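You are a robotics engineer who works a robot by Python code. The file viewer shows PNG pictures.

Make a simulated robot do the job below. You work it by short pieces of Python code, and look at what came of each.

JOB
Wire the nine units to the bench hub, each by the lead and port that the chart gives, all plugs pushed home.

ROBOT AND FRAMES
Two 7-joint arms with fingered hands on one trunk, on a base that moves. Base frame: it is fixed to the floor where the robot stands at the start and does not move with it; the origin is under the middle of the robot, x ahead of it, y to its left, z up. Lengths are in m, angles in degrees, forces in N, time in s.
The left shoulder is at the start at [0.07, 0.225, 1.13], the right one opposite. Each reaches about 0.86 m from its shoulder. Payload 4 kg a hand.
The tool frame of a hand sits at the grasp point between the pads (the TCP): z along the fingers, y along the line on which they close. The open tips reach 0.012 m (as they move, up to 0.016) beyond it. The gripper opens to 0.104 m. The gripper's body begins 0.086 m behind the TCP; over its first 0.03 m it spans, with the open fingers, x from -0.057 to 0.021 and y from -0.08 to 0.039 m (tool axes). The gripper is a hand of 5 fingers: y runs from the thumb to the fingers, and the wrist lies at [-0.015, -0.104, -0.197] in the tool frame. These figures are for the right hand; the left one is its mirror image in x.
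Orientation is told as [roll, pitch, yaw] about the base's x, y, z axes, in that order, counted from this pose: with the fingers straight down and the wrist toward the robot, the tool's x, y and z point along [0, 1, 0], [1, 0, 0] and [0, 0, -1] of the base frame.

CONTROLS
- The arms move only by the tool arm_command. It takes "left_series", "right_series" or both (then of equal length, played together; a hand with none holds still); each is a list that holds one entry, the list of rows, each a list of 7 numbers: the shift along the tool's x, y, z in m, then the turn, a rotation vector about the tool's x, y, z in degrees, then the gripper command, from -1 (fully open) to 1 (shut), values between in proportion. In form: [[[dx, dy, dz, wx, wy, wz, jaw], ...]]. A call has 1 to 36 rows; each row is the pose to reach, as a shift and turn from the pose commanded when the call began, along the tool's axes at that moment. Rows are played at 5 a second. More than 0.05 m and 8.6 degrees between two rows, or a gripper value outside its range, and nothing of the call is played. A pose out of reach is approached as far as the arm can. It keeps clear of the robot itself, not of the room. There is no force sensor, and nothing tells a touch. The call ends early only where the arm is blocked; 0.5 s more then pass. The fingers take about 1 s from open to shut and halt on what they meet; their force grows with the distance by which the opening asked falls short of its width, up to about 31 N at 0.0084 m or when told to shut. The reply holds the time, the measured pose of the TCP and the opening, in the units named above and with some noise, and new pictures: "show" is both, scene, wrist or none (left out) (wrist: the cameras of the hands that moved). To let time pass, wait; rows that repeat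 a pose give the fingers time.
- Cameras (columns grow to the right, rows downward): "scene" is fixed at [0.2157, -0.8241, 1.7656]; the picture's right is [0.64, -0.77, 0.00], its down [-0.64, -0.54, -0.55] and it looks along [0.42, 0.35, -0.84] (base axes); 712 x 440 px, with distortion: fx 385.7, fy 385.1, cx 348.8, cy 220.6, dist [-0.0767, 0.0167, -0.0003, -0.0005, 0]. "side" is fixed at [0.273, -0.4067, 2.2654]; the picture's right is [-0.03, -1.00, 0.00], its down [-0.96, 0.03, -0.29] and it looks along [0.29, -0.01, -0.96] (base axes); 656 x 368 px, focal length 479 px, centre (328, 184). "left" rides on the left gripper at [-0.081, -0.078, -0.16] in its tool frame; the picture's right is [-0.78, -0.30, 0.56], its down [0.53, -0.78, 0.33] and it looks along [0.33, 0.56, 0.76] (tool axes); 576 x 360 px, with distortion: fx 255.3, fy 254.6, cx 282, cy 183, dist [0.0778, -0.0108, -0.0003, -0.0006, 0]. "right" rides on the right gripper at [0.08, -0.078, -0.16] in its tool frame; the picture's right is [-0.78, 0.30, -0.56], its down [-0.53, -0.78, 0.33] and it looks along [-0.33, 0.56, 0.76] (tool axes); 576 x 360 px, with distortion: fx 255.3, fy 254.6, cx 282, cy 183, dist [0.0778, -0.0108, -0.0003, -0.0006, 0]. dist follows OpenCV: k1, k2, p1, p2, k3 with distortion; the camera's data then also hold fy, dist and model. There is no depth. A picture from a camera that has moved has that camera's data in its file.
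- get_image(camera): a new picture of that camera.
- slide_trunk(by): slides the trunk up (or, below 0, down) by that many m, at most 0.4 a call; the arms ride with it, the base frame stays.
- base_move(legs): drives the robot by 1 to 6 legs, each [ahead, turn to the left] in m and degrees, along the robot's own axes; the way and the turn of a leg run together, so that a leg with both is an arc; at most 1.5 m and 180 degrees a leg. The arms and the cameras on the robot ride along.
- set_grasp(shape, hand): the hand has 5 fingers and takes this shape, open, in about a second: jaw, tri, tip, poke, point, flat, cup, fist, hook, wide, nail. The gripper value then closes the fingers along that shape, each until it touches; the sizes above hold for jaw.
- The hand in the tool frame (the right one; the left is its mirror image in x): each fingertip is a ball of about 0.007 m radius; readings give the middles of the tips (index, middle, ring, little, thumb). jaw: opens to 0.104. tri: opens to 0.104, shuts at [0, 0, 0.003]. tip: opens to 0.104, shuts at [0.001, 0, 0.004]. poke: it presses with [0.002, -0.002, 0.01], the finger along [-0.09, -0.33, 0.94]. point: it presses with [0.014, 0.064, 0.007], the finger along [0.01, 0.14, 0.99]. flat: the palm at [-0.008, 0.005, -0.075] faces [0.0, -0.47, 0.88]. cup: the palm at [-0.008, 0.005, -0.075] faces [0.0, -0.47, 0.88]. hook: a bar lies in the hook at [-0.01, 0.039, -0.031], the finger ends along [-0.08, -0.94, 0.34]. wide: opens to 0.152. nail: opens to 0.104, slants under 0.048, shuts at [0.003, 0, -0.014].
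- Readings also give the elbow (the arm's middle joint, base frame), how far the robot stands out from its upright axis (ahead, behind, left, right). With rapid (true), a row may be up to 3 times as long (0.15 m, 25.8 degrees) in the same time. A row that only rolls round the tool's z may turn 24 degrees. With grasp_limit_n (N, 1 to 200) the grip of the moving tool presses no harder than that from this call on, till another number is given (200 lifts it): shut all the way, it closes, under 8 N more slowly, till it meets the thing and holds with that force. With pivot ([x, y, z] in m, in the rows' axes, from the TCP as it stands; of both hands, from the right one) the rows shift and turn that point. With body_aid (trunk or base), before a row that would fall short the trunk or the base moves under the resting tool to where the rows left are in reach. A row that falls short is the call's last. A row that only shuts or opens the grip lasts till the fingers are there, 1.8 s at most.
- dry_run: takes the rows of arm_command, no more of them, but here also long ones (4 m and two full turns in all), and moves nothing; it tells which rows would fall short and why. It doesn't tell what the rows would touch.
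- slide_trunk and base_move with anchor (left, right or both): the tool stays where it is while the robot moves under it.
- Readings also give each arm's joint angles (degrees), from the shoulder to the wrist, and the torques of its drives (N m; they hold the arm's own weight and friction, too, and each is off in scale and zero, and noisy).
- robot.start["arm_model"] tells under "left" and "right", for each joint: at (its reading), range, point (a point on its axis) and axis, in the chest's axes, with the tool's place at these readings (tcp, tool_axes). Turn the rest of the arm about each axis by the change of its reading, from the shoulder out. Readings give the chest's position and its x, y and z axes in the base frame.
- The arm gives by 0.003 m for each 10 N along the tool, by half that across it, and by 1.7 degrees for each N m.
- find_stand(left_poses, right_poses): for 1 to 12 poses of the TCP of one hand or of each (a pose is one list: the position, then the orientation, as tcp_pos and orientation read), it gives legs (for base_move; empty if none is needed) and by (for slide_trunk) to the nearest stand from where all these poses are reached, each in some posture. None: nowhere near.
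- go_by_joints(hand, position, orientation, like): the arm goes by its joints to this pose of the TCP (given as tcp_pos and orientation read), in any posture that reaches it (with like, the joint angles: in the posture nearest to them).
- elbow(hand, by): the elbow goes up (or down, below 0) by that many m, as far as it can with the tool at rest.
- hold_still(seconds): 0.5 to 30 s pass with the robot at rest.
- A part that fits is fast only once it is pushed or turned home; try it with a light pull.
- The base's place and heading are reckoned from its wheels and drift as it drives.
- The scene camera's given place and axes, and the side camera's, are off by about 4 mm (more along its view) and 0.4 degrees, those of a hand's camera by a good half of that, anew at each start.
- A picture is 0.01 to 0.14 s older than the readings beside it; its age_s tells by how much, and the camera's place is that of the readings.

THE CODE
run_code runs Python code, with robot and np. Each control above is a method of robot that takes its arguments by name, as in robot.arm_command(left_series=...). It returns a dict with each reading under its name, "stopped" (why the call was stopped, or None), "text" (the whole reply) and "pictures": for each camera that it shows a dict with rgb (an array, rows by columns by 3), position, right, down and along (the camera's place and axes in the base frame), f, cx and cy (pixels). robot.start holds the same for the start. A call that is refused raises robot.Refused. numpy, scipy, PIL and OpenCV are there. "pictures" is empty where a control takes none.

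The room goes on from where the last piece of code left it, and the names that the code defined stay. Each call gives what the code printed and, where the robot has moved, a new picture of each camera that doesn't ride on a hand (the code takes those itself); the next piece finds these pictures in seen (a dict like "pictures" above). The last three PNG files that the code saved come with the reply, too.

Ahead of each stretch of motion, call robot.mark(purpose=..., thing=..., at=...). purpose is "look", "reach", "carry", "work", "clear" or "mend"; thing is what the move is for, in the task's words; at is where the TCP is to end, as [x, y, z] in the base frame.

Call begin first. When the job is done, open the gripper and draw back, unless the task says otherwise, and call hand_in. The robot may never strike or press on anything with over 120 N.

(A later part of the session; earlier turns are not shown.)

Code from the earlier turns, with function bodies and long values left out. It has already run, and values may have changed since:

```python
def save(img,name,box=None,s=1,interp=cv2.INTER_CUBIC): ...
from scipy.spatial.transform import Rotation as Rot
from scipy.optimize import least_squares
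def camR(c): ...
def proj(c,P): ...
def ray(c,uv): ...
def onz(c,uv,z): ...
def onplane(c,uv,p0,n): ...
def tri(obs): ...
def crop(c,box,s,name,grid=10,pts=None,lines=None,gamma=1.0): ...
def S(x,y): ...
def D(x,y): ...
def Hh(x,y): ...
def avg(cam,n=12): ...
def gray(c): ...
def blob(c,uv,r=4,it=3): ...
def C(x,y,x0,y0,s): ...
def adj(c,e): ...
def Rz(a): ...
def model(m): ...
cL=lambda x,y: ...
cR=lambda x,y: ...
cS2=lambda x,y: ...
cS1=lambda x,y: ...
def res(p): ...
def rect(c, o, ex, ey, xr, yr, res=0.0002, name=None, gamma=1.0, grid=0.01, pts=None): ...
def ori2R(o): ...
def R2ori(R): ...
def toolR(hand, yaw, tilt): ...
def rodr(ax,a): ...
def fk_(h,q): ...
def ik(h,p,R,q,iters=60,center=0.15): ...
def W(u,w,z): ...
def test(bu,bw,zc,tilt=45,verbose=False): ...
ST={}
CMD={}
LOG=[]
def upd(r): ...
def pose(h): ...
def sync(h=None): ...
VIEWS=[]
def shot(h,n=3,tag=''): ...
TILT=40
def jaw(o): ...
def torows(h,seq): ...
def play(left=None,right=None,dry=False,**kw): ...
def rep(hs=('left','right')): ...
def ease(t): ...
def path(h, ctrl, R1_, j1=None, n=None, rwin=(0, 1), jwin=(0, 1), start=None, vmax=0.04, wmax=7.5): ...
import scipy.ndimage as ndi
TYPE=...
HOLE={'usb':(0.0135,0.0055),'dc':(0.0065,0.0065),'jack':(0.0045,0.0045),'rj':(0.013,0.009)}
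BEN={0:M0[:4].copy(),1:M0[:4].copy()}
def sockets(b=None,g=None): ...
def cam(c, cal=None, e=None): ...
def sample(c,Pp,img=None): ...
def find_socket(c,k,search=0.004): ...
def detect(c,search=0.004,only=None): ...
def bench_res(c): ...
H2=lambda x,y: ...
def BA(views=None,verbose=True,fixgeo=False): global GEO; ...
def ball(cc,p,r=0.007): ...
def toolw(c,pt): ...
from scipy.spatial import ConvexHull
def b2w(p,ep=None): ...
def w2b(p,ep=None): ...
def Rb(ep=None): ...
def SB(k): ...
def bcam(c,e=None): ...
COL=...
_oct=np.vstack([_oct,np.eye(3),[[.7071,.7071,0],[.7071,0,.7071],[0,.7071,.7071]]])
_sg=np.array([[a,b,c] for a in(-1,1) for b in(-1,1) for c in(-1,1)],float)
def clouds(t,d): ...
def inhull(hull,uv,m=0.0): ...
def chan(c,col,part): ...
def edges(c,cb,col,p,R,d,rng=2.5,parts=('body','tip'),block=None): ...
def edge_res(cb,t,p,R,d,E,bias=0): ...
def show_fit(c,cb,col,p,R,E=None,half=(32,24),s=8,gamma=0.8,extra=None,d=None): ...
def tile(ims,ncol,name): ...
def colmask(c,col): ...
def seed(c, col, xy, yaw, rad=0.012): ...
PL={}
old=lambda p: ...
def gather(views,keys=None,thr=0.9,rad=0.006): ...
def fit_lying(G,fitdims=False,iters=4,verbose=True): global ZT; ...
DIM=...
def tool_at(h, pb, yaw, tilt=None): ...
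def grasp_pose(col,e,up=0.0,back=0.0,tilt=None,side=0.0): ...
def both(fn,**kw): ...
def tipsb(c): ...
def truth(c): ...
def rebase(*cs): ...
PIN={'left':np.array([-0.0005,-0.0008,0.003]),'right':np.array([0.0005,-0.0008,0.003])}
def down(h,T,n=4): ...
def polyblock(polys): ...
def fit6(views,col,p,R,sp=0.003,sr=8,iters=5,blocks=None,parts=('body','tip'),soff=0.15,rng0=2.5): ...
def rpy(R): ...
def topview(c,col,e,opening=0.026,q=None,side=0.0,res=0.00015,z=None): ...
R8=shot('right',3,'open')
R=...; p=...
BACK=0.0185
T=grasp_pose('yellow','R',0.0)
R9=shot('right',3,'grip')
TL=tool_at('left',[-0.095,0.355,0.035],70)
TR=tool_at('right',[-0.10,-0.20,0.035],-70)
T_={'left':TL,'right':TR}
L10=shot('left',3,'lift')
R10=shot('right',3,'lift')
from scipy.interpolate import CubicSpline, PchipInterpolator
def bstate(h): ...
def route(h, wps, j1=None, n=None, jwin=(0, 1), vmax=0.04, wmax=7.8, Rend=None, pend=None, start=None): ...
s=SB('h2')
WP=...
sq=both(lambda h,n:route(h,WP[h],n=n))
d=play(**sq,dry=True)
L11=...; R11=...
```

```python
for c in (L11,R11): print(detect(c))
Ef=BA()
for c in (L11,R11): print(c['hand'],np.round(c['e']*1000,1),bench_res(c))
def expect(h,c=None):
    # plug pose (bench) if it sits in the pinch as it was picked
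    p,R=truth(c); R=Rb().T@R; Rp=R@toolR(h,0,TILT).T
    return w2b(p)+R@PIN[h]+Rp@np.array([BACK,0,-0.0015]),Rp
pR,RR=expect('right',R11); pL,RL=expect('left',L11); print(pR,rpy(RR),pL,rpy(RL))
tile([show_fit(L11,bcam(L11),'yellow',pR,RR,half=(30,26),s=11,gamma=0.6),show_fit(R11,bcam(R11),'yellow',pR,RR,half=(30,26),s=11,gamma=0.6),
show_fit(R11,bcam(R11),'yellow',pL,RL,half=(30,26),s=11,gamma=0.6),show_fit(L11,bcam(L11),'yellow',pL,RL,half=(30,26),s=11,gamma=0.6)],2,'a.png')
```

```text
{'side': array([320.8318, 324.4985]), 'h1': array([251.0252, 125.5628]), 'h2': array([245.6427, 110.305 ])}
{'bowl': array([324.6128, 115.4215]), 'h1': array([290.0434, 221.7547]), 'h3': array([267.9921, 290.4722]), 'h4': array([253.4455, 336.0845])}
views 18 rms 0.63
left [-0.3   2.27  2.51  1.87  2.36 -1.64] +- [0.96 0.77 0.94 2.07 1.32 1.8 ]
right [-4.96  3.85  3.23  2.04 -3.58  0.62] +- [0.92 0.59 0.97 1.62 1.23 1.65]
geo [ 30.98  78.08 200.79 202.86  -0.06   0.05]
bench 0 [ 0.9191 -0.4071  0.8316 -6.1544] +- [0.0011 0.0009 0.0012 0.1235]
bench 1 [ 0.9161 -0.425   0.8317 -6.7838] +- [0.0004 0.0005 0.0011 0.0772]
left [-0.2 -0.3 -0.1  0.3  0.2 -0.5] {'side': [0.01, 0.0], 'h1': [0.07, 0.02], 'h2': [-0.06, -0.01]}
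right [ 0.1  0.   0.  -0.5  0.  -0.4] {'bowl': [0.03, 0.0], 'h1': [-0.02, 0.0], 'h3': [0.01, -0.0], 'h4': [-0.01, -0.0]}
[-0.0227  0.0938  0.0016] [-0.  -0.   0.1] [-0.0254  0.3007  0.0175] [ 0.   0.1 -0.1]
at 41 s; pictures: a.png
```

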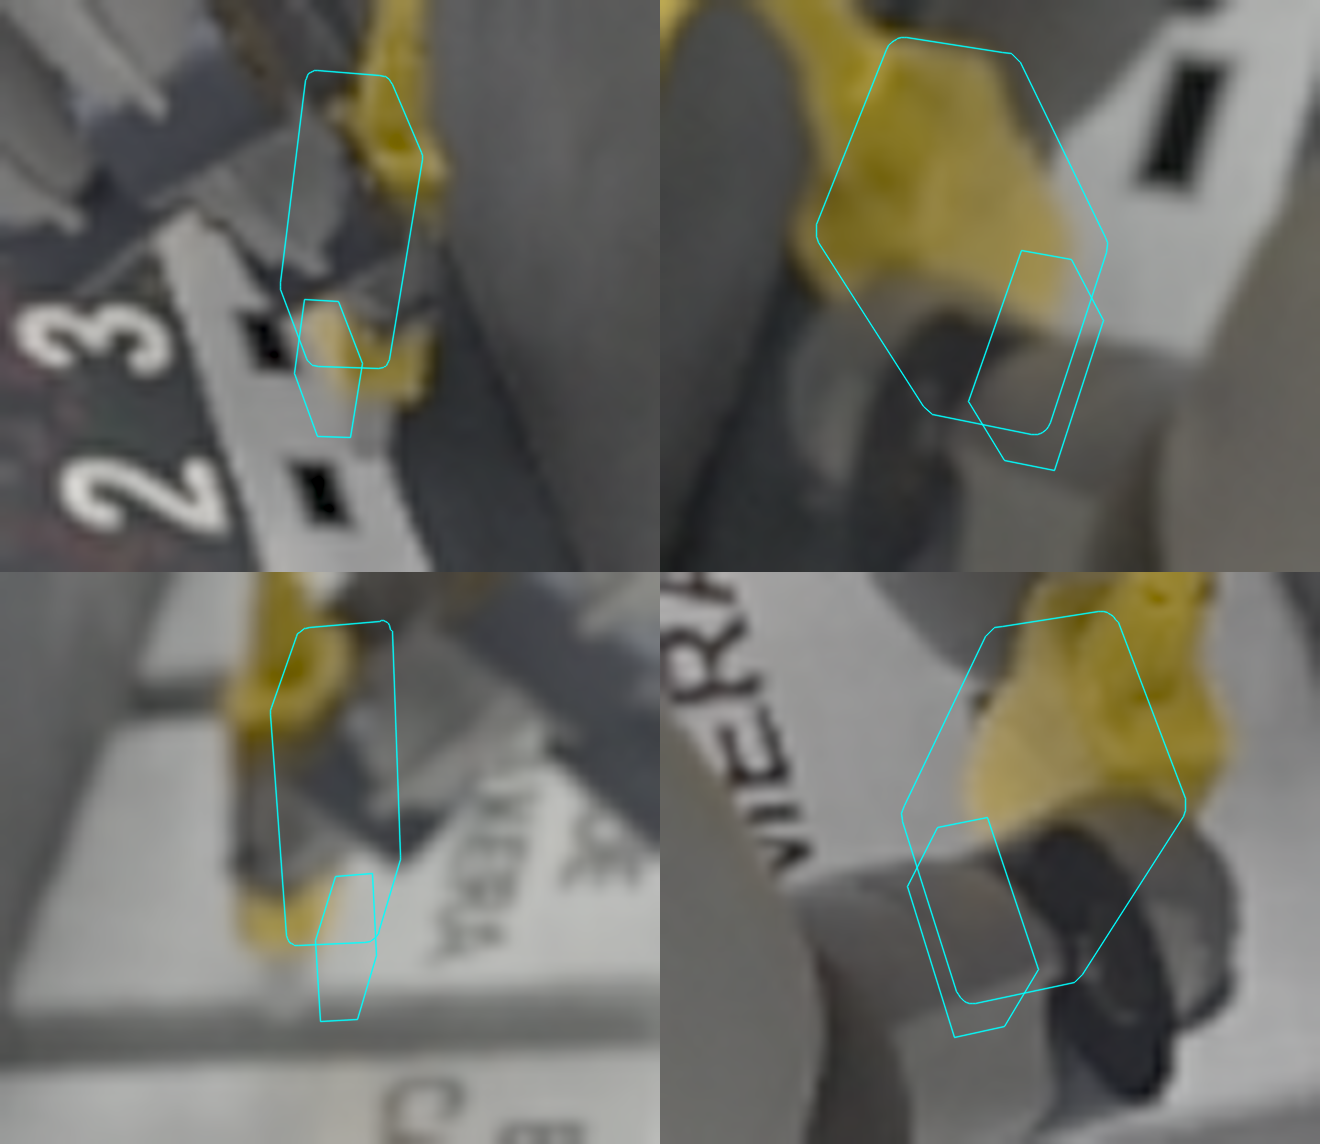

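```python
def clouds(t,d):
    L,Wd,H,r,tl,tw,th=d
    body=((_sg*(np.array([L,Wd,H])/2-r))[:,None,:]+_sg[:,None,:]*_oct[None]*r).reshape(-1,3)-[L/2,0,0]
    a=np.linspace(0,2*np.pi,24,endpoint=False); ring=lambda x,r:np.stack([x+0*a,r*np.cos(a),r*np.sin(a)],1)
    if t in('usb','rj'): tip=_sg*np.array([tl,tw,th])/2+[tl/2,0,0]
    else: tip=np.vstack([ring(0,tw/2),ring(tl,tw/2)])
    cone=np.vstack([ring(-L,CONE[0]),ring(-L-CONE[2],CONE[1])])
    cab=np.vstack([ring(-L-CONE[2],0.0023),ring(-L-CONE[2]-0.004,0.0023)])
    return {'body':body,'tip':tip,'cone':cone,'cable':cab}
CONE=[0.0042,0.0029,0.011]
def edges(c,cb,col,p,R,d,rng=2.5,parts=('body','tip'),block=None,keep=None):
    t=COL[col]; cl=clouds(t,d); UV={k:proj(cb,v@R.T+p) for k,v in cl.items()}; HL={k:ConvexHull(v) for k,v in UV.items()}
    front=((cb['position']-p)@R[:,0])>0; out=[]
    for part in parts:
        uv=UV[part]; hv=HL[part].vertices; nx=np.roll(hv,-1); seg=np.linalg.norm(uv[nx]-uv[hv],axis=1); cum=np.concatenate([[0],np.cumsum(seg)])
        s=np.arange(0.3,cum[-1],0.7); i=np.searchsorted(cum,s,side='right')-1; f=(s-cum[i])/seg[i]; a=hv[i]; b=nx[i]
        q=uv[a]*(1-f[:,None])+uv[b]*f[:,None]; tg=(uv[b]-uv[a])/seg[i][:,None]; nn=np.stack([tg[:,1],-tg[:,0]],1)
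        X=cl[part][a]*(1-f[:,None])+cl[part][b]*f[:,None]
        ok=(q[:,0]>3)&(q[:,0]<c['rgb'].shape[1]-4)&(q[:,1]>3)&(q[:,1]<c['rgb'].shape[0]-4)
        ok&=(np.minimum(s-cum[i],cum[i+1]-s)>0.35)&(seg[i]>1.5)
        if part=='body':
            ok&=~inhull(HL['cone'],q,1.2)&~inhull(HL['cable'],q,1.2)
            if front or col=='white': ok&=~inhull(HL['tip'],q,1.0)
        elif part=='cone': ok&=~inhull(HL['body'],q,1.5)&~inhull(HL['cable'],q,0.3)
        else: ok&=~inhull(HL['body'],q,1.3)
        if block is not None: ok&=~block(q)
        if keep is not None: ok&=keep(part,X)
        if not ok.any(): continue
        q,nn,a,b,f=q[ok],nn[ok],a[ok],b[ok],f[ok]
        ts=np.arange(-rng-0.5,rng+0.51,0.25); xy=q[:,None,:]+ts[None,:,None]*nn[:,None,:]
        pr=ndi.map_coordinates(chan(c,col,'tip' if part=='tip' else 'body'),[xy[...,1],xy[...,0]],order=3,prefilter=False,mode='nearest')
        g=(pr[:,:-4]-pr[:,4:]); tt=ts[2:-2]
        if part=='tip' or col=='white': g=np.abs(g)
        k=(g*np.exp(-0.5*(tt/(rng*1.0))**2)).argmax(1)
        for j in range(len(q)):
            kk=k[j]
            while 0<kk<len(tt)-1 and max(g[j,kk-1],g[j,kk+1])>g[j,kk]: kk+=1 if g[j,kk+1]>g[j,kk-1] else -1
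            if kk in(0,len(tt)-1) or g[j,kk]<5: continue
            y0,y1,y2=g[j,kk-1:kk+2]; o=tt[kk]+0.25*0.5*(y0-y2)/(y0-2*y1+y2-1e-9)
            out.append((part,a[j],b[j],f[j],q[j]+o*nn[j],nn[j],min(1,y1/20)))
    return out
def edge_res(cb,t,p,R,d,E,bias=0):
    cl=clouds(t,d); r=[]
    for part in('body','tip','cone'):
        e=[x for x in E if x[0]==part]
        if not e: continue
        uv=proj(cb,cl[part]@R.T+p); a=np.array([x[1] for x in e]);b=np.array([x[2] for x in e]);f=np.array([x[3] for x in e])[:,None]
        r.append((((uv[a]*(1-f)+uv[b]*f-np.array([x[4] for x in e]))*np.array([x[5] for x in e])).sum(1)+bias)*np.array([x[6] for x in e]))
    return np.concatenate(r) if r else np.zeros(0)
def keeper(h,own,d):
    sg=1 if h=='left' else -1   # +: thumb side
    def f(part,X):
        x,y,z=X[:,0],X[:,1]*sg,X[:,2]
        if own:
            if part=='tip': return np.zeros(len(X),bool)
            if part=='cone': return np.ones(len(X),bool)
            thumb=(x>-d[0]+0.003)&(y>-d[1]/2+0.0058); notch=(x>-0.0205)&(x<-0.0105)
            return ~thumb&~notch
        if part!='body': return np.ones(len(X),bool)
        return (x>-0.004)|((z<0)&(x<-d[0]+0.003))|((z<-d[2]/2+0.001)&(x<-0.02))
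    return f
def fit6(views,col,p,R,h=None,sp=0.003,sr=8,iters=6,blocks=None,parts=('body','tip','cone'),soff=0.12,rng0=2.5,prior=None):
    d=DIM[COL[col]]; p0,R0_=np.array(p),np.array(R); n=len(views); x=np.zeros(6+2*n); cbs=[bcam(c) for c in views]; piv=np.array([-BACK,0,0])
    sp=np.ones(3)*sp; sr=np.radians(np.ones(3)*sr)
    def un(x):
        R=R0_@Rot.from_rotvec(x[3:6]).as_matrix(); return p0+R0_@(piv+x[:3])-R@piv,R
    def cbx(x,i):
        cb=dict(cbs[i]); cb['cx']=cb['cx']+x[6+2*i]; cb['cy']=cb['cy']+x[7+2*i]; return cb
    for it in range(iters):
        p,R=un(x); EE=[edges(c,cbx(x,i),col,p,R,d,rng0 if it<3 else 1.3,parts=parts,block=blocks[i] if blocks else None,keep=keeper(h,c['hand']==h,d) if h else None) for i,c in enumerate(views)]
        def res(x):
            p,R=un(x); r=np.concatenate([edge_res(cbx(x,i),COL[col],p,R,d,EE[i])/0.35 for i in range(n)])
            k=4 if it<2 else 1.2
            return np.concatenate([np.sign(r)*k*np.sqrt(np.log1p((r/k)**2)),x[:3]/sp,x[3:6]/sr,x[6:]/soff])
        s=least_squares(res,x,x_scale=[1e-3]*3+[0.02]*3+[0.3]*2*n,method='lm',max_nfev=200); x=s.x
    p,R=un(x); C_=np.linalg.inv(s.jac.T@s.jac)
    tipf=lambda x:(lambda p,R:p+R[:,0]*d[4])(*un(x)); J=np.array([(tipf(x+np.eye(len(x))[i]*1e-6)-tipf(x))/1e-6 for i in range(len(x))]).T
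    info=dict(tip=tipf(x),stip=np.sqrt(np.diag(J@C_@J.T)),srot=np.degrees(np.sqrt(np.diag(C_))[3:6]),n=[len(e) for e in EE],rms=float(np.sqrt(np.mean(s.fun**2))),E=EE,cbs=[cbx(x,i) for i in range(n)],x=x)
    return p,R,info
def show_fit(c,cb,col,p,R,E=None,half=(32,24),s=8,gamma=0.8,extra=None,d=None,draw=True):
    d=DIM[COL[col]] if d is None else d; cl=clouds(COL[col],d); ls=[]
    for k in('body','tip','cone'):
        uv=proj(cb,cl[k]@R.T+p); h=ConvexHull(uv).vertices; ls.append(uv[np.r_[h,h[0]]])
    k=d[3]*0.29; ls.append(proj(cb,np.array([[-d[0]+k,-d[1]/2+k,d[2]/2-k],[-d[0]+k,d[1]/2-k,d[2]/2-k]])@R.T+p))
    ctr=proj(cb,p-0.012*R[:,0])[0]; H_,W_=c['rgb'].shape[:2]
    x0=int(np.clip(ctr[0]-half[0],0,W_-2*half[0])); y0=int(np.clip(ctr[1]-half[1],0,H_-2*half[1]))
    box=(x0,y0,x0+2*half[0],y0+2*half[1])
    if not draw: return crop(c,box,s,None,grid=0,gamma=gamma)
    a=crop(c,box,s,None,grid=0,lines=ls+(extra or []),pts=[x[4] for x in E[::2]] if E else None,gamma=gamma); b=crop(c,box,s,None,grid=0,gamma=gamma)
    return (0.6*a+0.4*b).astype(np.uint8)
def pfit(p,R,I,k=None):
    print('front',np.round((p-(SB(k) if k else 0))*1000,2),'rpy',rpy(R),'tip',np.round((I['tip']-(SB(k) if k else 0))*1000,2),'+-',np.round(I['stip']*1000,2),np.round(I['srot'],1),I['n'],round(I['rms'],2))
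L11b=shot('left',8,'so');R11b=shot('right',8,'so')
for a,b in((L11,L11b),(R11,R11b)): a['rgb']=(a['rgb']*3+b['rgb']*8)/11; a['cache']={}
VIEWS.pop();VIEWS.pop()
p1,R1_,I1=fit6([R11,L11],'yellow',pR+[0,0,-0.0025],RR,h='right'); pfit(p1,R1_,I1,'h2')
p2,R2_,I2=fit6([L11,R11],'yellow',pL+[-0.001,0,-0.004],RL,h='left'); pfit(p2,R2_,I2)
kw=dict(half=(22,24),s=11,gamma=0.7)
tile([show_fit(R11,I1['cbs'][0],'yellow',p1,R1_,I1['E'][0],**kw),show_fit(L11,I1['cbs'][1],'yellow',p1,R1_,I1['E'][1],**kw),show_fit(L11,I1['cbs'][1],'yellow',p1,R1_,draw=False,**kw),
show_fit(L11,I2['cbs'][0],'yellow',p2,R2_,I2['E'][0],**kw),show_fit(R11,I2['cbs'][1],'yellow',p2,R2_,I2['E'][1],**kw),show_fit(R11,I2['cbs'][1],'yellow',p2,R2_,draw=False,**kw)],3,'a.png')
```

```text
front [-20.07   2.21  -1.94] rpy [-2.9  1.7  1.2] tip [-10.28   2.42  -2.23] +- [0.2  0.27 0.19] [1.2 0.3 0.4] [43, 57] 0.5
front [-26.27 299.83  12.19] rpy [-0.6  2.8  4.9] tip [-16.51 300.67  11.71] +- [0.18 0.3  0.2 ] [1.1 0.3 0.5] [44, 52] 0.58
at 41 s; pictures: a.png
```

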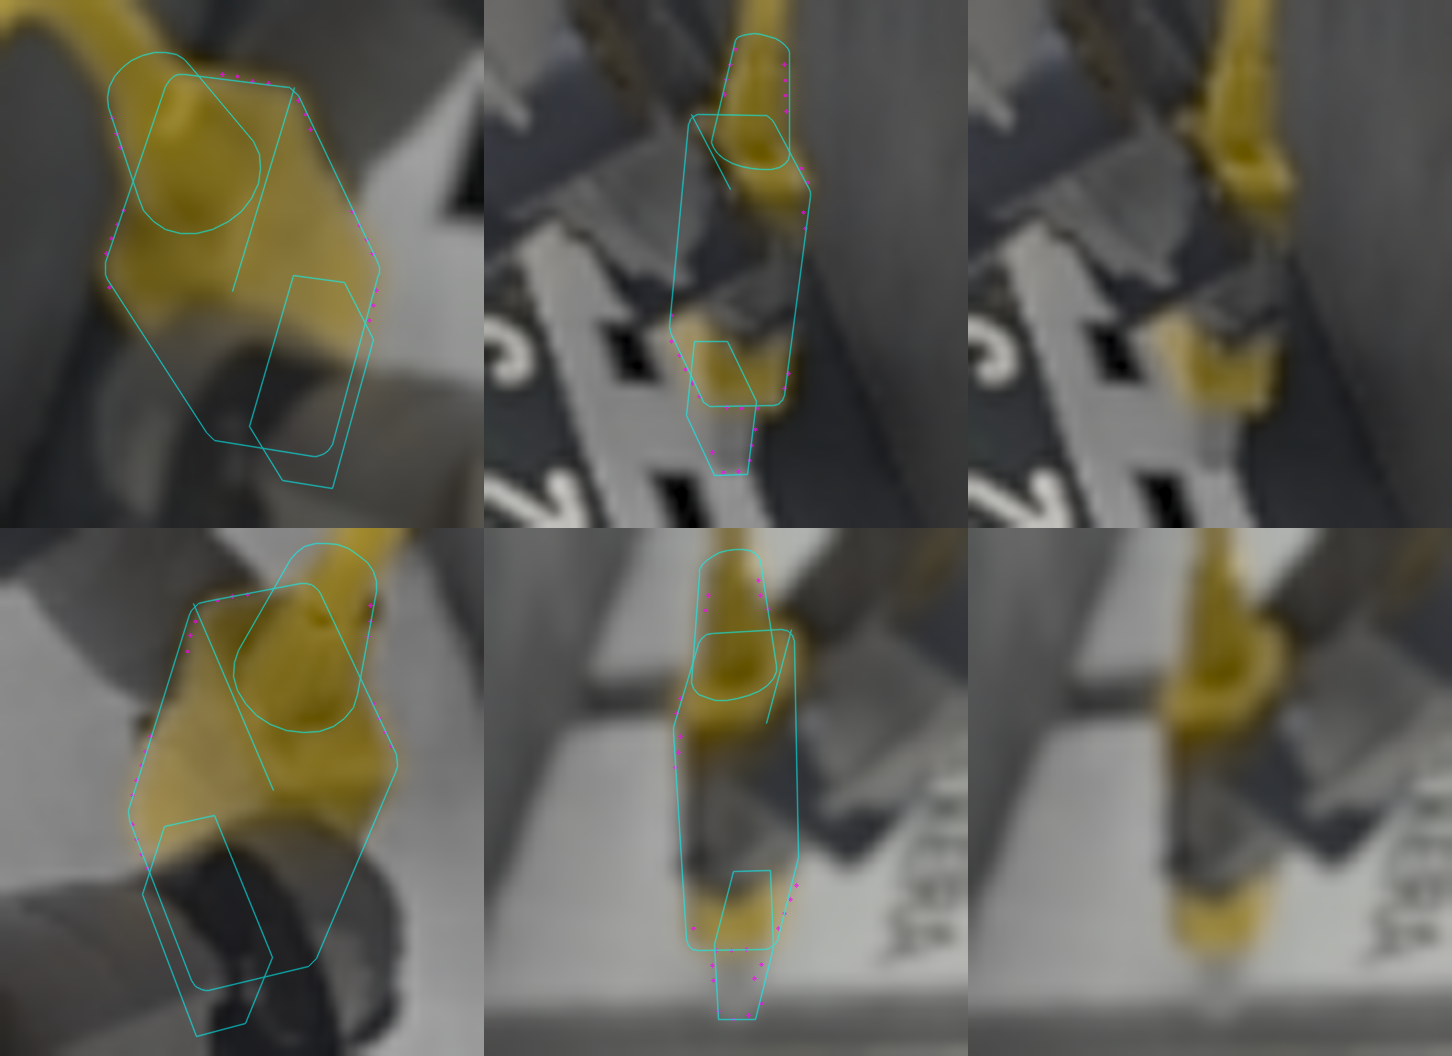

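```python
HELD={}
def hold(h,c,p,R):
    tp,tR=truth(c); HELD[h]=(tR.T@(b2w(p)-tp),tR.T@Rb()@R); rebase(c)
def plug_to(h,pb,Rp=np.eye(3)):
    q,Q=HELD[h]; tR=Rb()@Rp@Q.T; return b2w(pb)-tR@q,tR
def plug_now(h,c=None):
    tp,tR=truth(c) if c is not None else CMD[h][:2]; q,Q=HELD[h]; return w2b(tp+tR@q),Rb().T@tR@Q
hold('right',R11,p1,R1_); hold('left',L11,p2,R2_)
T=plug_to('right',SB('h2')-[DIM['usb'][4]+0.002,0,0])
robot.mark(purpose='carry',thing='yellow lead to hub port 2',at=T[0].tolist())
play(right=path('right',[T[0]],T[1],n=3))
def look2(h,col,k,n=6,show=True,name='a.png',sp=0.002,sr=4,own_only=False):
    o='left' if h=='right' else 'right'; A=shot(h,n,'ins'); V=[A]
    if not own_only: V.append(shot(o,n,'obs'))
    for c in V:
        detect(c,0.003); c['obs'].pop(k,None) if c is A else None
        for kk in list(c['obs']):
            if kk in DONE or (kk==k and c is not A and NEAR): c['obs'].pop(kk)
        locate(c)
    p,R=plug_now(h,A); p,R,I=fit6(V,col,p,R,h=h,sp=sp,sr=sr); pfit(p,R,I,k)
    if show:
        kw=dict(half=(22,24),s=9,gamma=0.7); hw,hh=HOLE[TYPE[k]]; ex=SB(k)+np.array([[0,-1,-1],[0,1,-1],[0,1,1],[0,-1,1],[0,-1,-1]])*[0,hw/2,hh/2]
        ims=[show_fit(c,I['cbs'][i],col,p,R,I['E'][i],extra=[proj(I['cbs'][i],ex)],**kw) for i,c in enumerate(V)]+[show_fit(V[-1],I['cbs'][-1],col,p,R,draw=False,**kw)]
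        tile(ims,3,name)
    return V,p,R,I
def locate(c):
    # this view's own small pose error, from the sockets it shows
    if not c.get('obs'): c['e']=np.zeros(6); print('no sockets in',c['hand']); return
    B=sockets(BEN[c['epoch']]); ks=list(c['obs']); U=np.array([c['obs'][k] for k in ks])
    def f(e):
        r=((proj(cam(c,e=e),[B[k] for k in ks])-U)/0.12).ravel()
        return np.concatenate([np.sign(r)*2*np.sqrt(np.log1p((r/2)**2)) if len(ks)>2 and f.rob else r,e[:3]/0.0006,e[3:]/0.0028])
    f.rob=False; e=least_squares(f,np.zeros(6),x_scale=1e-3).x; f.rob=True; c['e']=least_squares(f,e,x_scale=1e-3).x
    print(c['hand'],'e',np.round(c['e']*1000,1),bench_res(c))
DONE=set(); NEAR=True
V,p,R,I=look2('right','yellow','h2')
```

```text
right t 42.2 p [ 0.8935 -0.3306  0.8368] err mm [ 0.93 -1.52 -1.87] deg [ 0.02 -0.03 -0.07] open 0.0121 idx [ 0.  14.4  3.6] thb [ -0.3 -12.2   2.4] q [85, 2, -123, 66, 22, -13, 32]
right e [ 0.6 -0.9 -0.1  0.7 -0.1  0.3] {'bowl': [-0.06, -0.01], 'temp': [0.05, -0.0], 'h3': [0.14, -0.0], 'h4': [-0.06, -0.01]}
left e [-0.2 -0.4 -0.1  0.3  0.1 -0.9] {'side': [0.0, -0.0], 'h1': [0.02, 0.01]}
front [-10.69  -0.82  -1.19] rpy [ 0.7 -0.4 -0.1] tip [-0.89 -0.83 -1.12] +- [0.21 0.31 0.19] [1.  0.3 0.5] [44, 50] 0.5
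at 42 s; pictures: scene, side, a.png
```

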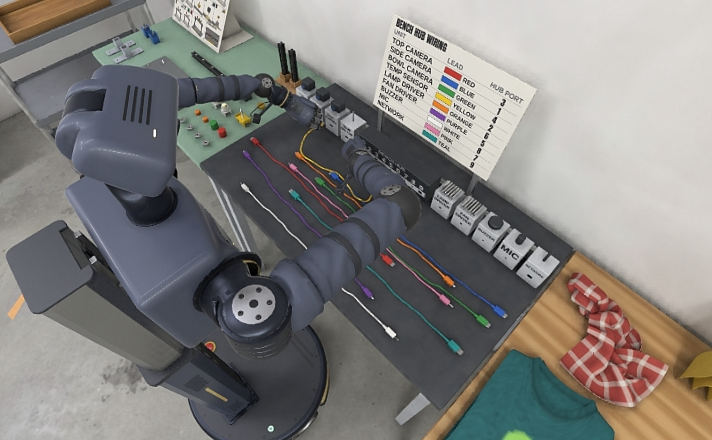

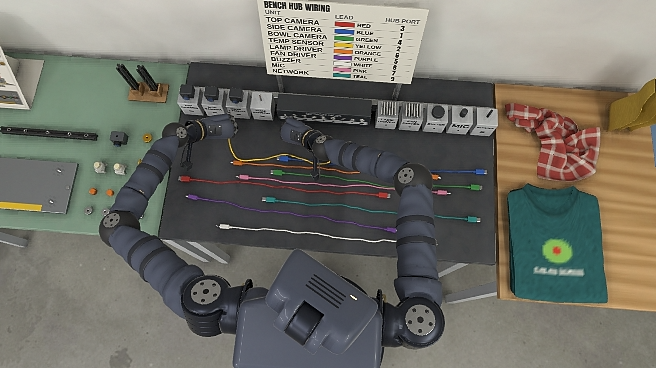

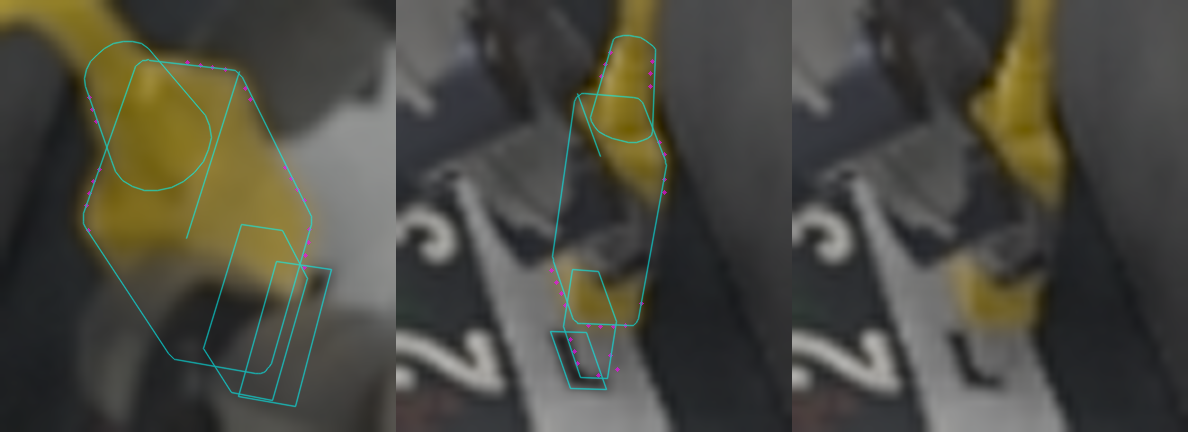

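```python
def shift(h,db,n=1,j=None):
    p0,R0_,j0=CMD[h]; return [(p0+Rb()@np.array(db)*ease((i+1)/n),R0_,j0 if j is None else j) for i in range(n)]
hold('right',V[0],p,R)
robot.mark(purpose='work',thing='yellow plug into hub port 2',at=plug_to('right',SB('h2'))[0].tolist())
play(right=shift('right',[-0.0003,0.0008,0.0011]))
V,p,R,I=look2('right','yellow','h2')
```

```text
right t 42.9 p [ 0.8928 -0.3287  0.8377] err mm [-1.14  1.98 -0.14] deg [-0.14  0.02 -0.12] open 0.0129 idx [ 0.  14.4  3.6] thb [ -0.3 -12.2   2.4] q [85, 1, -123, 67, 23, -13, 32]
right e [ 0.4 -1.7  0.1  1.4 -0.3 -0.5] {'bowl': [-0.08, -0.01], 'temp': [0.1, -0.01], 'h3': [0.05, 0.01], 'h4': [-0.01, -0.0]}
left e [-0.2 -0.3 -0.1  0.3  0.1 -0.9] {'side': [0.0, -0.0], 'h1': [0.02, 0.01]}
front [-11.56   0.13   1.  ] rpy [-3.3 -1.7 -3. ] tip [-1.78 -0.39  1.28] +- [0.21 0.3  0.2 ] [1.2 0.3 0.5] [46, 49] 0.51
at 43 s; pictures: scene, side, a.png
```

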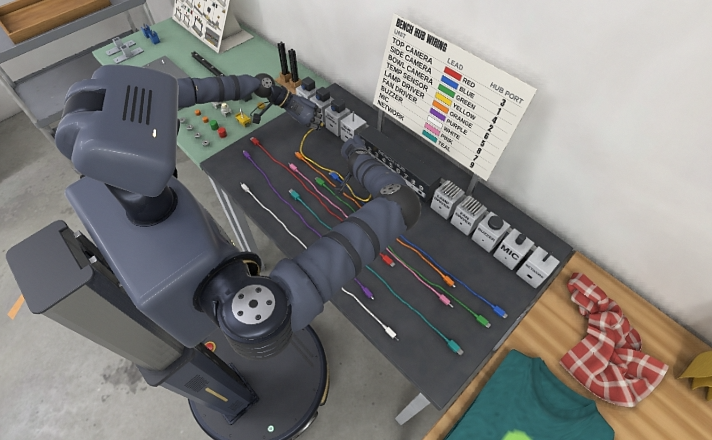

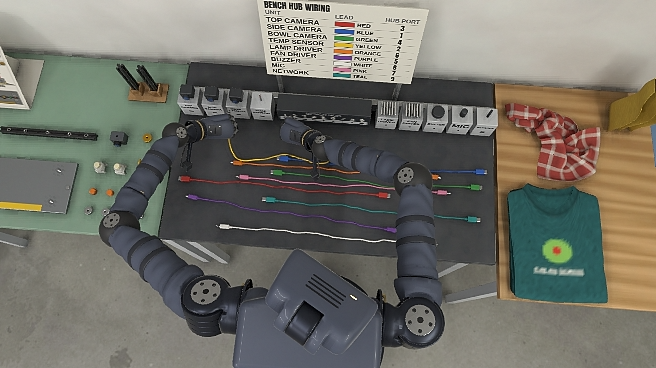

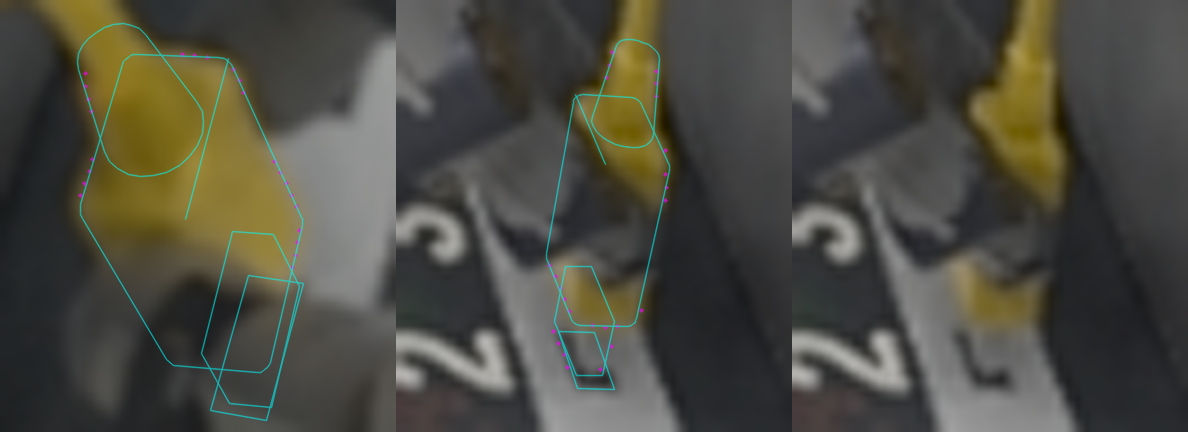

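```python
sets=[[R11,L11],VIEWS[-4:-2],VIEWS[-2:]]
hold('right',R11,p1,R1_)
for Vv in sets:
    for parts in (('body','cone'),('body',)):
        p,R=plug_now('right',Vv[0]); p,R,I=fit6(Vv,'yellow',p,R,h='right',sp=0.002,sr=4,parts=parts); pfit(p,R,I,'h2')
    p,R=plug_now('right',Vv[0]); print('   by hand pose',np.round((p+R[:,0]*0.0098-SB('h2'))*1000,2),rpy(R))
tile([crop(Vv[0],(248,205,288,250),11,None,gamma=0.7) for Vv in sets]+[crop(Vv[1],(232,78,272,123),11,None,gamma=0.7) for Vv in sets],3,'a.png')
rebase(VIEWS[-2])
```

```text
front [-19.98   2.18  -1.87] rpy [-2.9  1.5  1. ] tip [-10.19   2.35  -2.13] +- [0.21 0.32 0.22] [1.2 0.3 0.5] [44, 43] 0.42
front [-19.84   2.05  -1.77] rpy [-3.5  0.7  0.2] tip [-10.04   2.08  -1.88] +- [0.23 0.39 0.24] [1.2 0.5 0.8] [35, 27] 0.29
   by hand pose [-10.28   2.42  -2.23] [-2.9  1.7  1.2]
front [-10.69  -0.96  -0.9 ] rpy [-0.6 -1.1 -0.5] tip [-0.89 -1.04 -0.71] +- [0.22 0.34 0.23] [1.2 0.3 0.6] [43, 37] 0.45
front [-10.48  -1.09  -0.79] rpy [-1.  -2.  -1.2] tip [-0.69 -1.29 -0.45] +- [0.24 0.38 0.25] [1.2 0.5 0.8] [36, 25] 0.28
   by hand pose [-0.15 -2.25 -1.91] [ 0.1 -0.  -0.1]
front [-11.54   0.28   0.73] rpy [-2.1 -1.1 -2.6] tip [-1.75 -0.17  0.91] +- [0.21 0.31 0.22] [1.2 0.3 0.5] [45, 36] 0.38
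front [-11.49   0.23   0.78] rpy [-2.3 -1.5 -2.9] tip [-1.7  -0.27  1.04] +- [0.23 0.37 0.24] [1.2 0.4 0.8] [37, 25] 0.31
   by hand pose [-1.18 -1.33 -0.87] [ 0.  -0.  -0.2]
at 43 s; pictures: a.png
```

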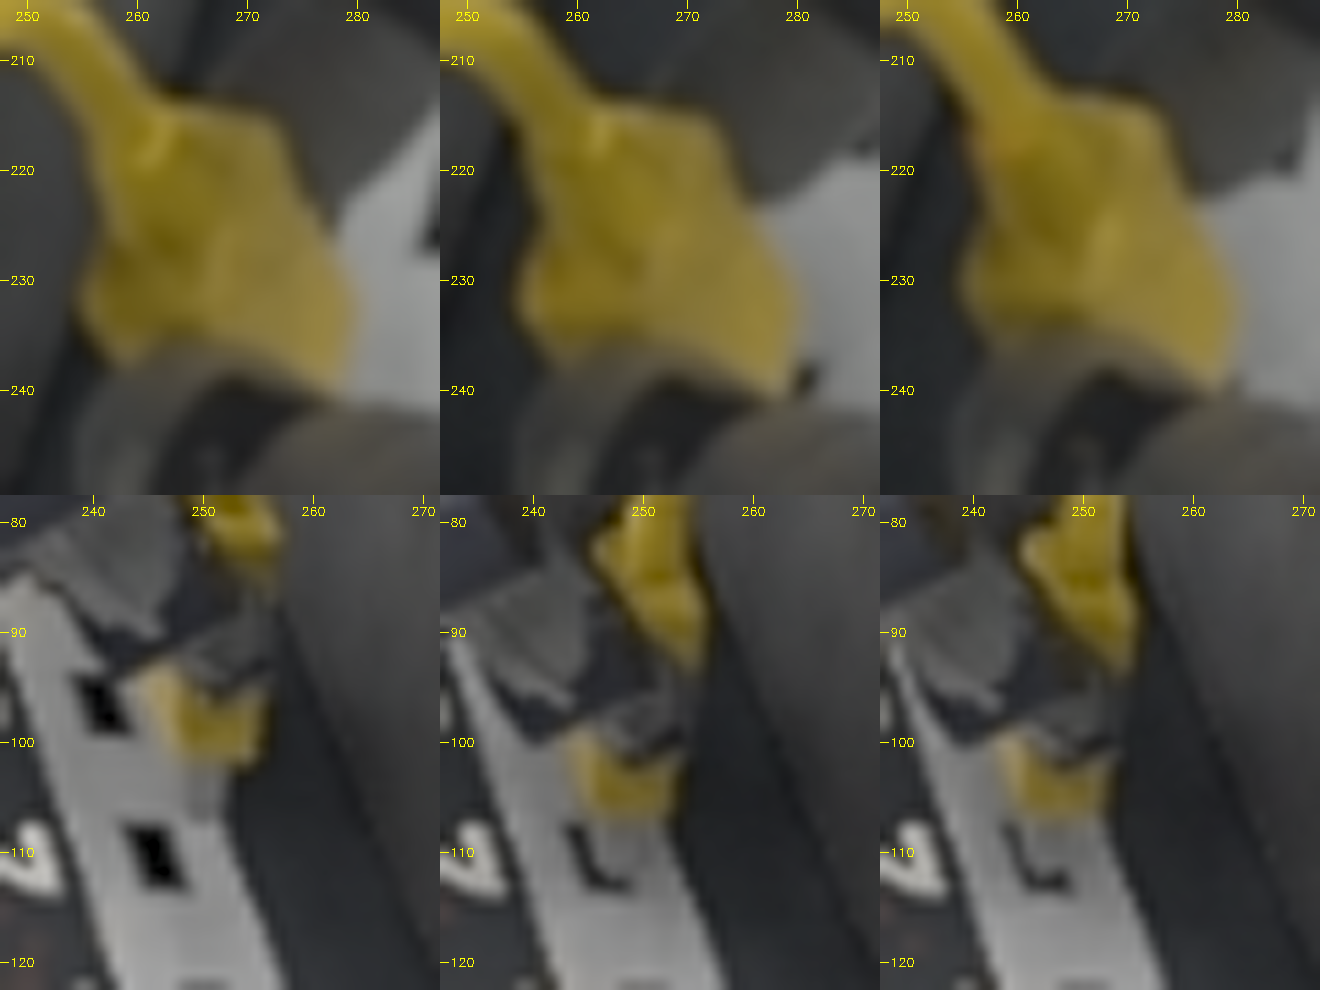

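```python
Vv=sets[2]; p,R=plug_now('right',Vv[0]); p,R,I=fit6(Vv,'yellow',p,R,h='right',sp=0.002,sr=4,parts=('body','cone'))
hold('right',Vv[0],p-[0,0,0.0003],R)
tl=DIM['usb'][4]; s=SB('h2')
T1=plug_to('right',s-[tl+0.0005,0,0]); T2=plug_to('right',s-[0.005,0,0])
sq=path('right',[T1[0]],T1[1],n=1); sq+=path('right',[T2[0]],T2[1],n=3,start=sq[-1])
tq=np.array(ST['right_joint torques'])
play(right=sq); print(np.array(ST['right_joint torques'])-tq)
def force(h,dtq):
    q=np.array(ST[h+'_joint angles']); pp,RR,pts,axs=fk_(h,q); J=np.cross(axs,pp-pts)
    F=np.linalg.lstsq(J,dtq,rcond=None)[0]; return np.round(Rb().T@np.array(ST['chest axes']).T@F,1)
print('force',force('right',np.array(ST['right_joint torques'])-tq))
_f6=fit6
def fit6(*a,**k):
    k.setdefault('parts',('body','cone')); return _f6(*a,**k)
V,p,R,I=look2('right','yellow','h2',sp=0.004,sr=6)
p_,R_=plug_now('right',V[0]); print('   by hand pose',np.round((p_-s)*1000,2),rpy(R_))
```

```text
right t 44.1 p [ 0.8973 -0.3316  0.8389] err mm [-2.47  1.08  1.25] deg [-0.11  0.09  0.09] open 0.0125 idx [ 1.2 14.4  3.3] thb [ -0.3 -12.2   2.4] q [85, 2, -124, 64, 23, -6, 31]
[ 0.87  2.51 -0.02 -0.89 -0.06 -0.17 -0.16]
force [-1.3 -4.5  2.7]
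right e [ 1.1 -0.5 -0.1  1.  -0.2 -0.3] {'bowl': [-0.11, 0.02], 'temp': [0.15, -0.04], 'h3': [0.14, -0.0], 'h4': [-0.07, 0.0]}
left e [-0.3 -0.2 -0.1  0.1  0.2 -1. ] {'side': [0.0, 0.0], 'h1': [0.02, 0.01]}
front [-7.79 -0.46  0.3 ] rpy [ 1.4  0.6 -1.9] tip [ 2.   -0.78  0.19] +- [0.24 0.4  0.24] [1.3 0.3 0.7] [43, 34] 0.53
   by hand pose [-6.46  0.43  1.12] [-0.1  0.1  0.1]
at 44 s; pictures: scene, side, a.png
```

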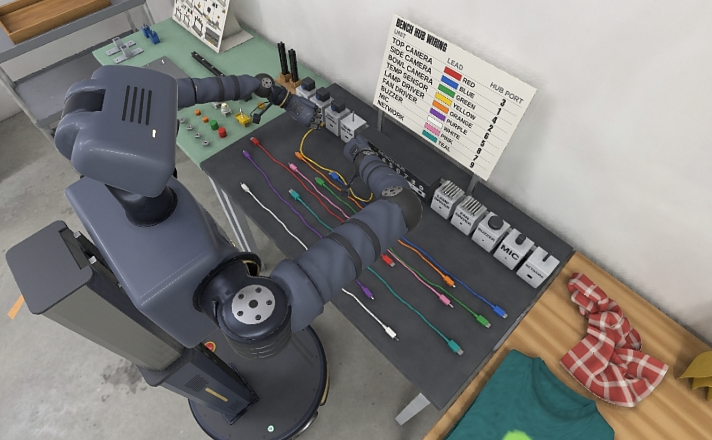

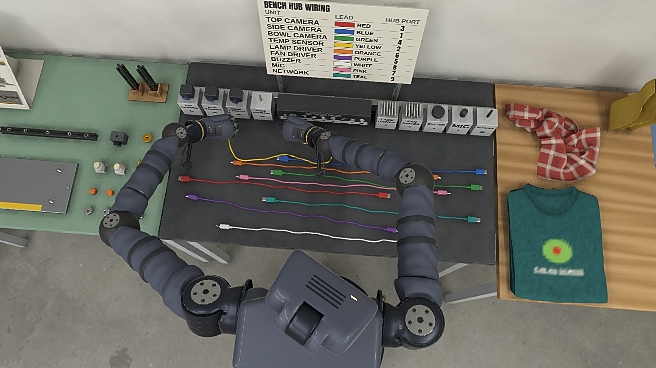

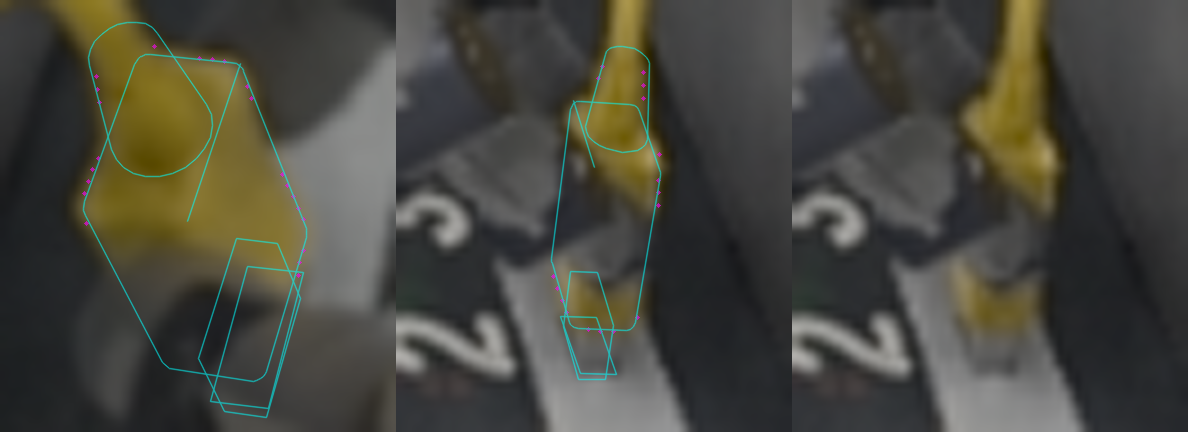

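```python
play(right=shift('right',[0.008,0,-0.0008],n=4))
print('force',force('right',np.array(ST['right_joint torques'])-tq))
V,p,R,I=look2('right','yellow','h2',sp=0.004,sr=6)
p_,R_=plug_now('right',V[0]); print('   by hand pose',np.round((p_-s)*1000,2),rpy(R_))
```

```text
right t 45.2 p [ 0.9004 -0.3314  0.8392] err mm [-7.32  2.22  2.35] deg [0.01 0.28 0.51] open 0.0138 idx [ 1.1 13.3  2.6] thb [  0.5 -12.7   2. ] q [85, 1, -125, 62, 24, -5, 32]
force [ 6.7 -2.9  2.2]
right e [ 1.3 -1.3  0.3  1.5 -0.6 -1.4] {'bowl': [-0.07, 0.01], 'temp': [0.12, -0.06], 'h3': [0.18, 0.0], 'h4': [-0.06, -0.01]}
left e [ 0.4  0.1  0.2 -1.3 -0.3 -1.9] {'side': [0.0, -0.01], 'temp': [0.07, -0.02], 'h1': [-0.3, 0.05], 'h8': [-0.01, 0.01], 'h9': [0.17, -0.06]}
front [-6.92 -0.44  0.28] rpy [ 1.9  1.6 -2.7] tip [ 2.87 -0.91  0.01] +- [0.26 0.44 0.28] [1.2 0.4 0.7] [47, 29] 0.52
   by hand pose [-3.11  0.34  1.74] [0.1 0.3 0.4]
at 45 s; pictures: scene, side, a.png
```

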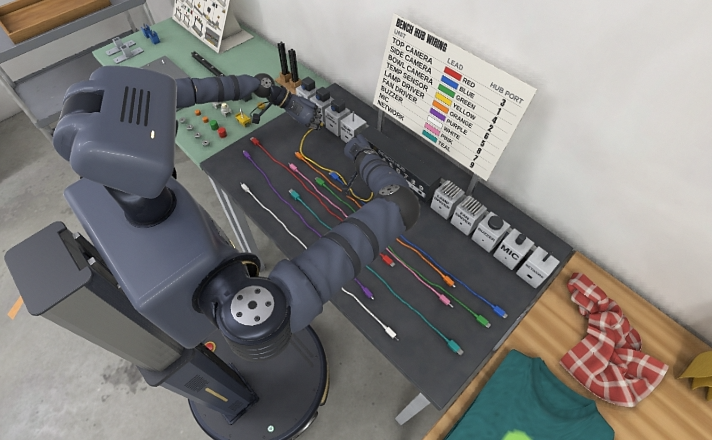

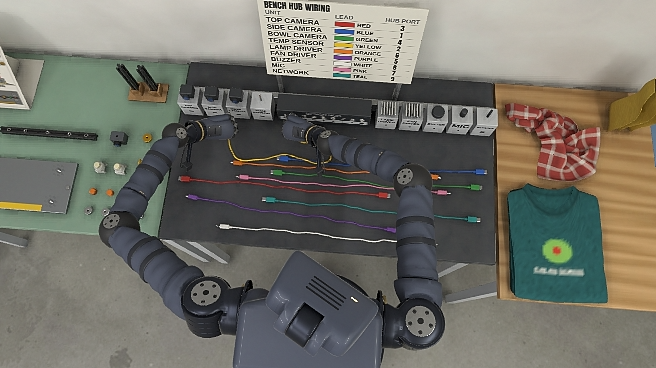

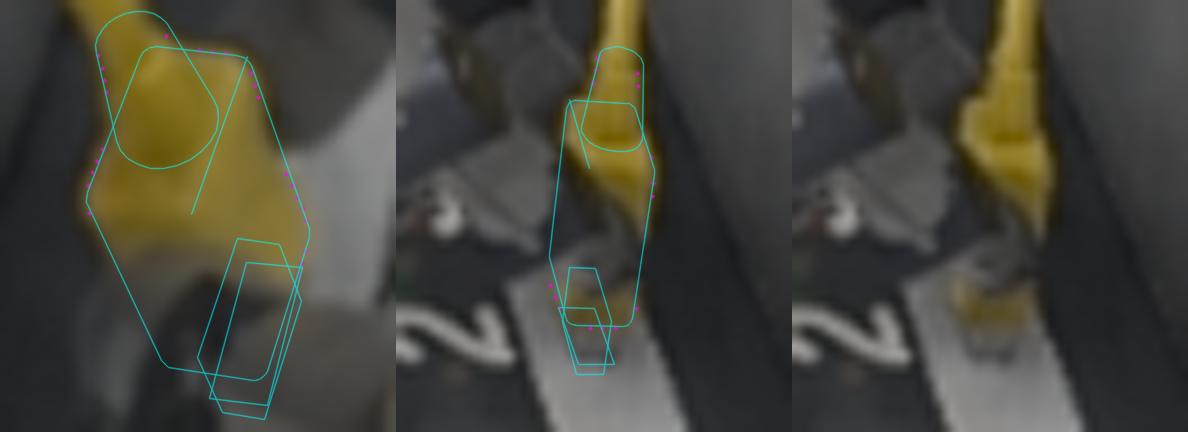

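```python
for l in LOG[-5:]:
    print(l['clock'],l['chest position'],l['chest axes'][2],l['robot x, y, heading'],l['left_tcp_pos'],l['right_tcp_pos'],l['right_orientation'],l['right_joint torques'],l['right_joint angles'])
Vs=[VIEWS[-6:-4],VIEWS[-4:-2],VIEWS[-2:]]
tile([crop(Vv[0],(228,180,318,280),5,None,gamma=0.7) for Vv in Vs]+[crop(Vv[1],(222,70,267,120),10,None,gamma=0.7) for Vv in Vs],3,'a.png')
crop(VIEWS[-1],(130,0,330,170),6,'b.png',gamma=0.6)
```

```text
41.0 [0.2287, -0.374, 1.1929] [0.0002, 0.0002, 1.0] [0.2257, -0.3717, -6.6] [0.9065, -0.1215, 0.8535] [0.8847, -0.3261, 0.8374] [-40.0, 0.0, 83.3] [22.39, -0.21, 4.0, -1.93, -0.22, 0.18, 0.1] [89.5, -1.7, -129.7, 67.1, 28.9, -11.1, 32.4]
42.2 [0.2288, -0.3743, 1.1929] [0.0003, -0.0001, 1.0] [0.2257, -0.3717, -6.6] [0.9065, -0.122, 0.8537] [0.8935, -0.3306, 0.8368] [-41.7, -2.9, 82.0] [23.86, -1.04, 3.61, -1.63, -0.11, 0.2, 0.14] [85.1, 1.5, -123.2, 66.5, 22.5, -12.9, 31.7]
42.9 [0.2287, -0.3739, 1.1928] [0.0002, 0.0003, 1.0] [0.2257, -0.3717, -6.6] [0.9065, -0.1217, 0.8536] [0.8928, -0.3287, 0.8377] [-41.7, -2.8, 81.9] [23.69, -1.53, 4.05, -1.11, -0.14, 0.04, 0.16] [85.3, 1.4, -123.3, 66.8, 22.8, -13.1, 31.7]
44.1 [0.2282, -0.3739, 1.1929] [-0.0003, 0.0003, 1.0] [0.2256, -0.3717, -6.6] [0.9061, -0.1217, 0.8539] [0.8973, -0.3316, 0.8389] [-40.6, -4.9, 84.5] [24.56, 0.98, 4.03, -2.0, -0.2, -0.13, 0.0] [84.9, 2.1, -123.5, 64.2, 22.7, -6.5, 31.4]
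45.2 [0.2274, -0.3733, 1.1918] [-0.0018, 0.0, 1.0] [0.2256, -0.3717, -6.6] [0.9047, -0.1236, 0.8557] [0.9004, -0.3314, 0.8392] [-40.4, -5.0, 84.9] [27.36, 2.55, 4.07, -5.32, -0.34, -0.78, -0.16] [85.1, 1.1, -124.7, 62.3, 23.7, -4.9, 31.7]
at 45 s; pictures: a.png, b.png
```

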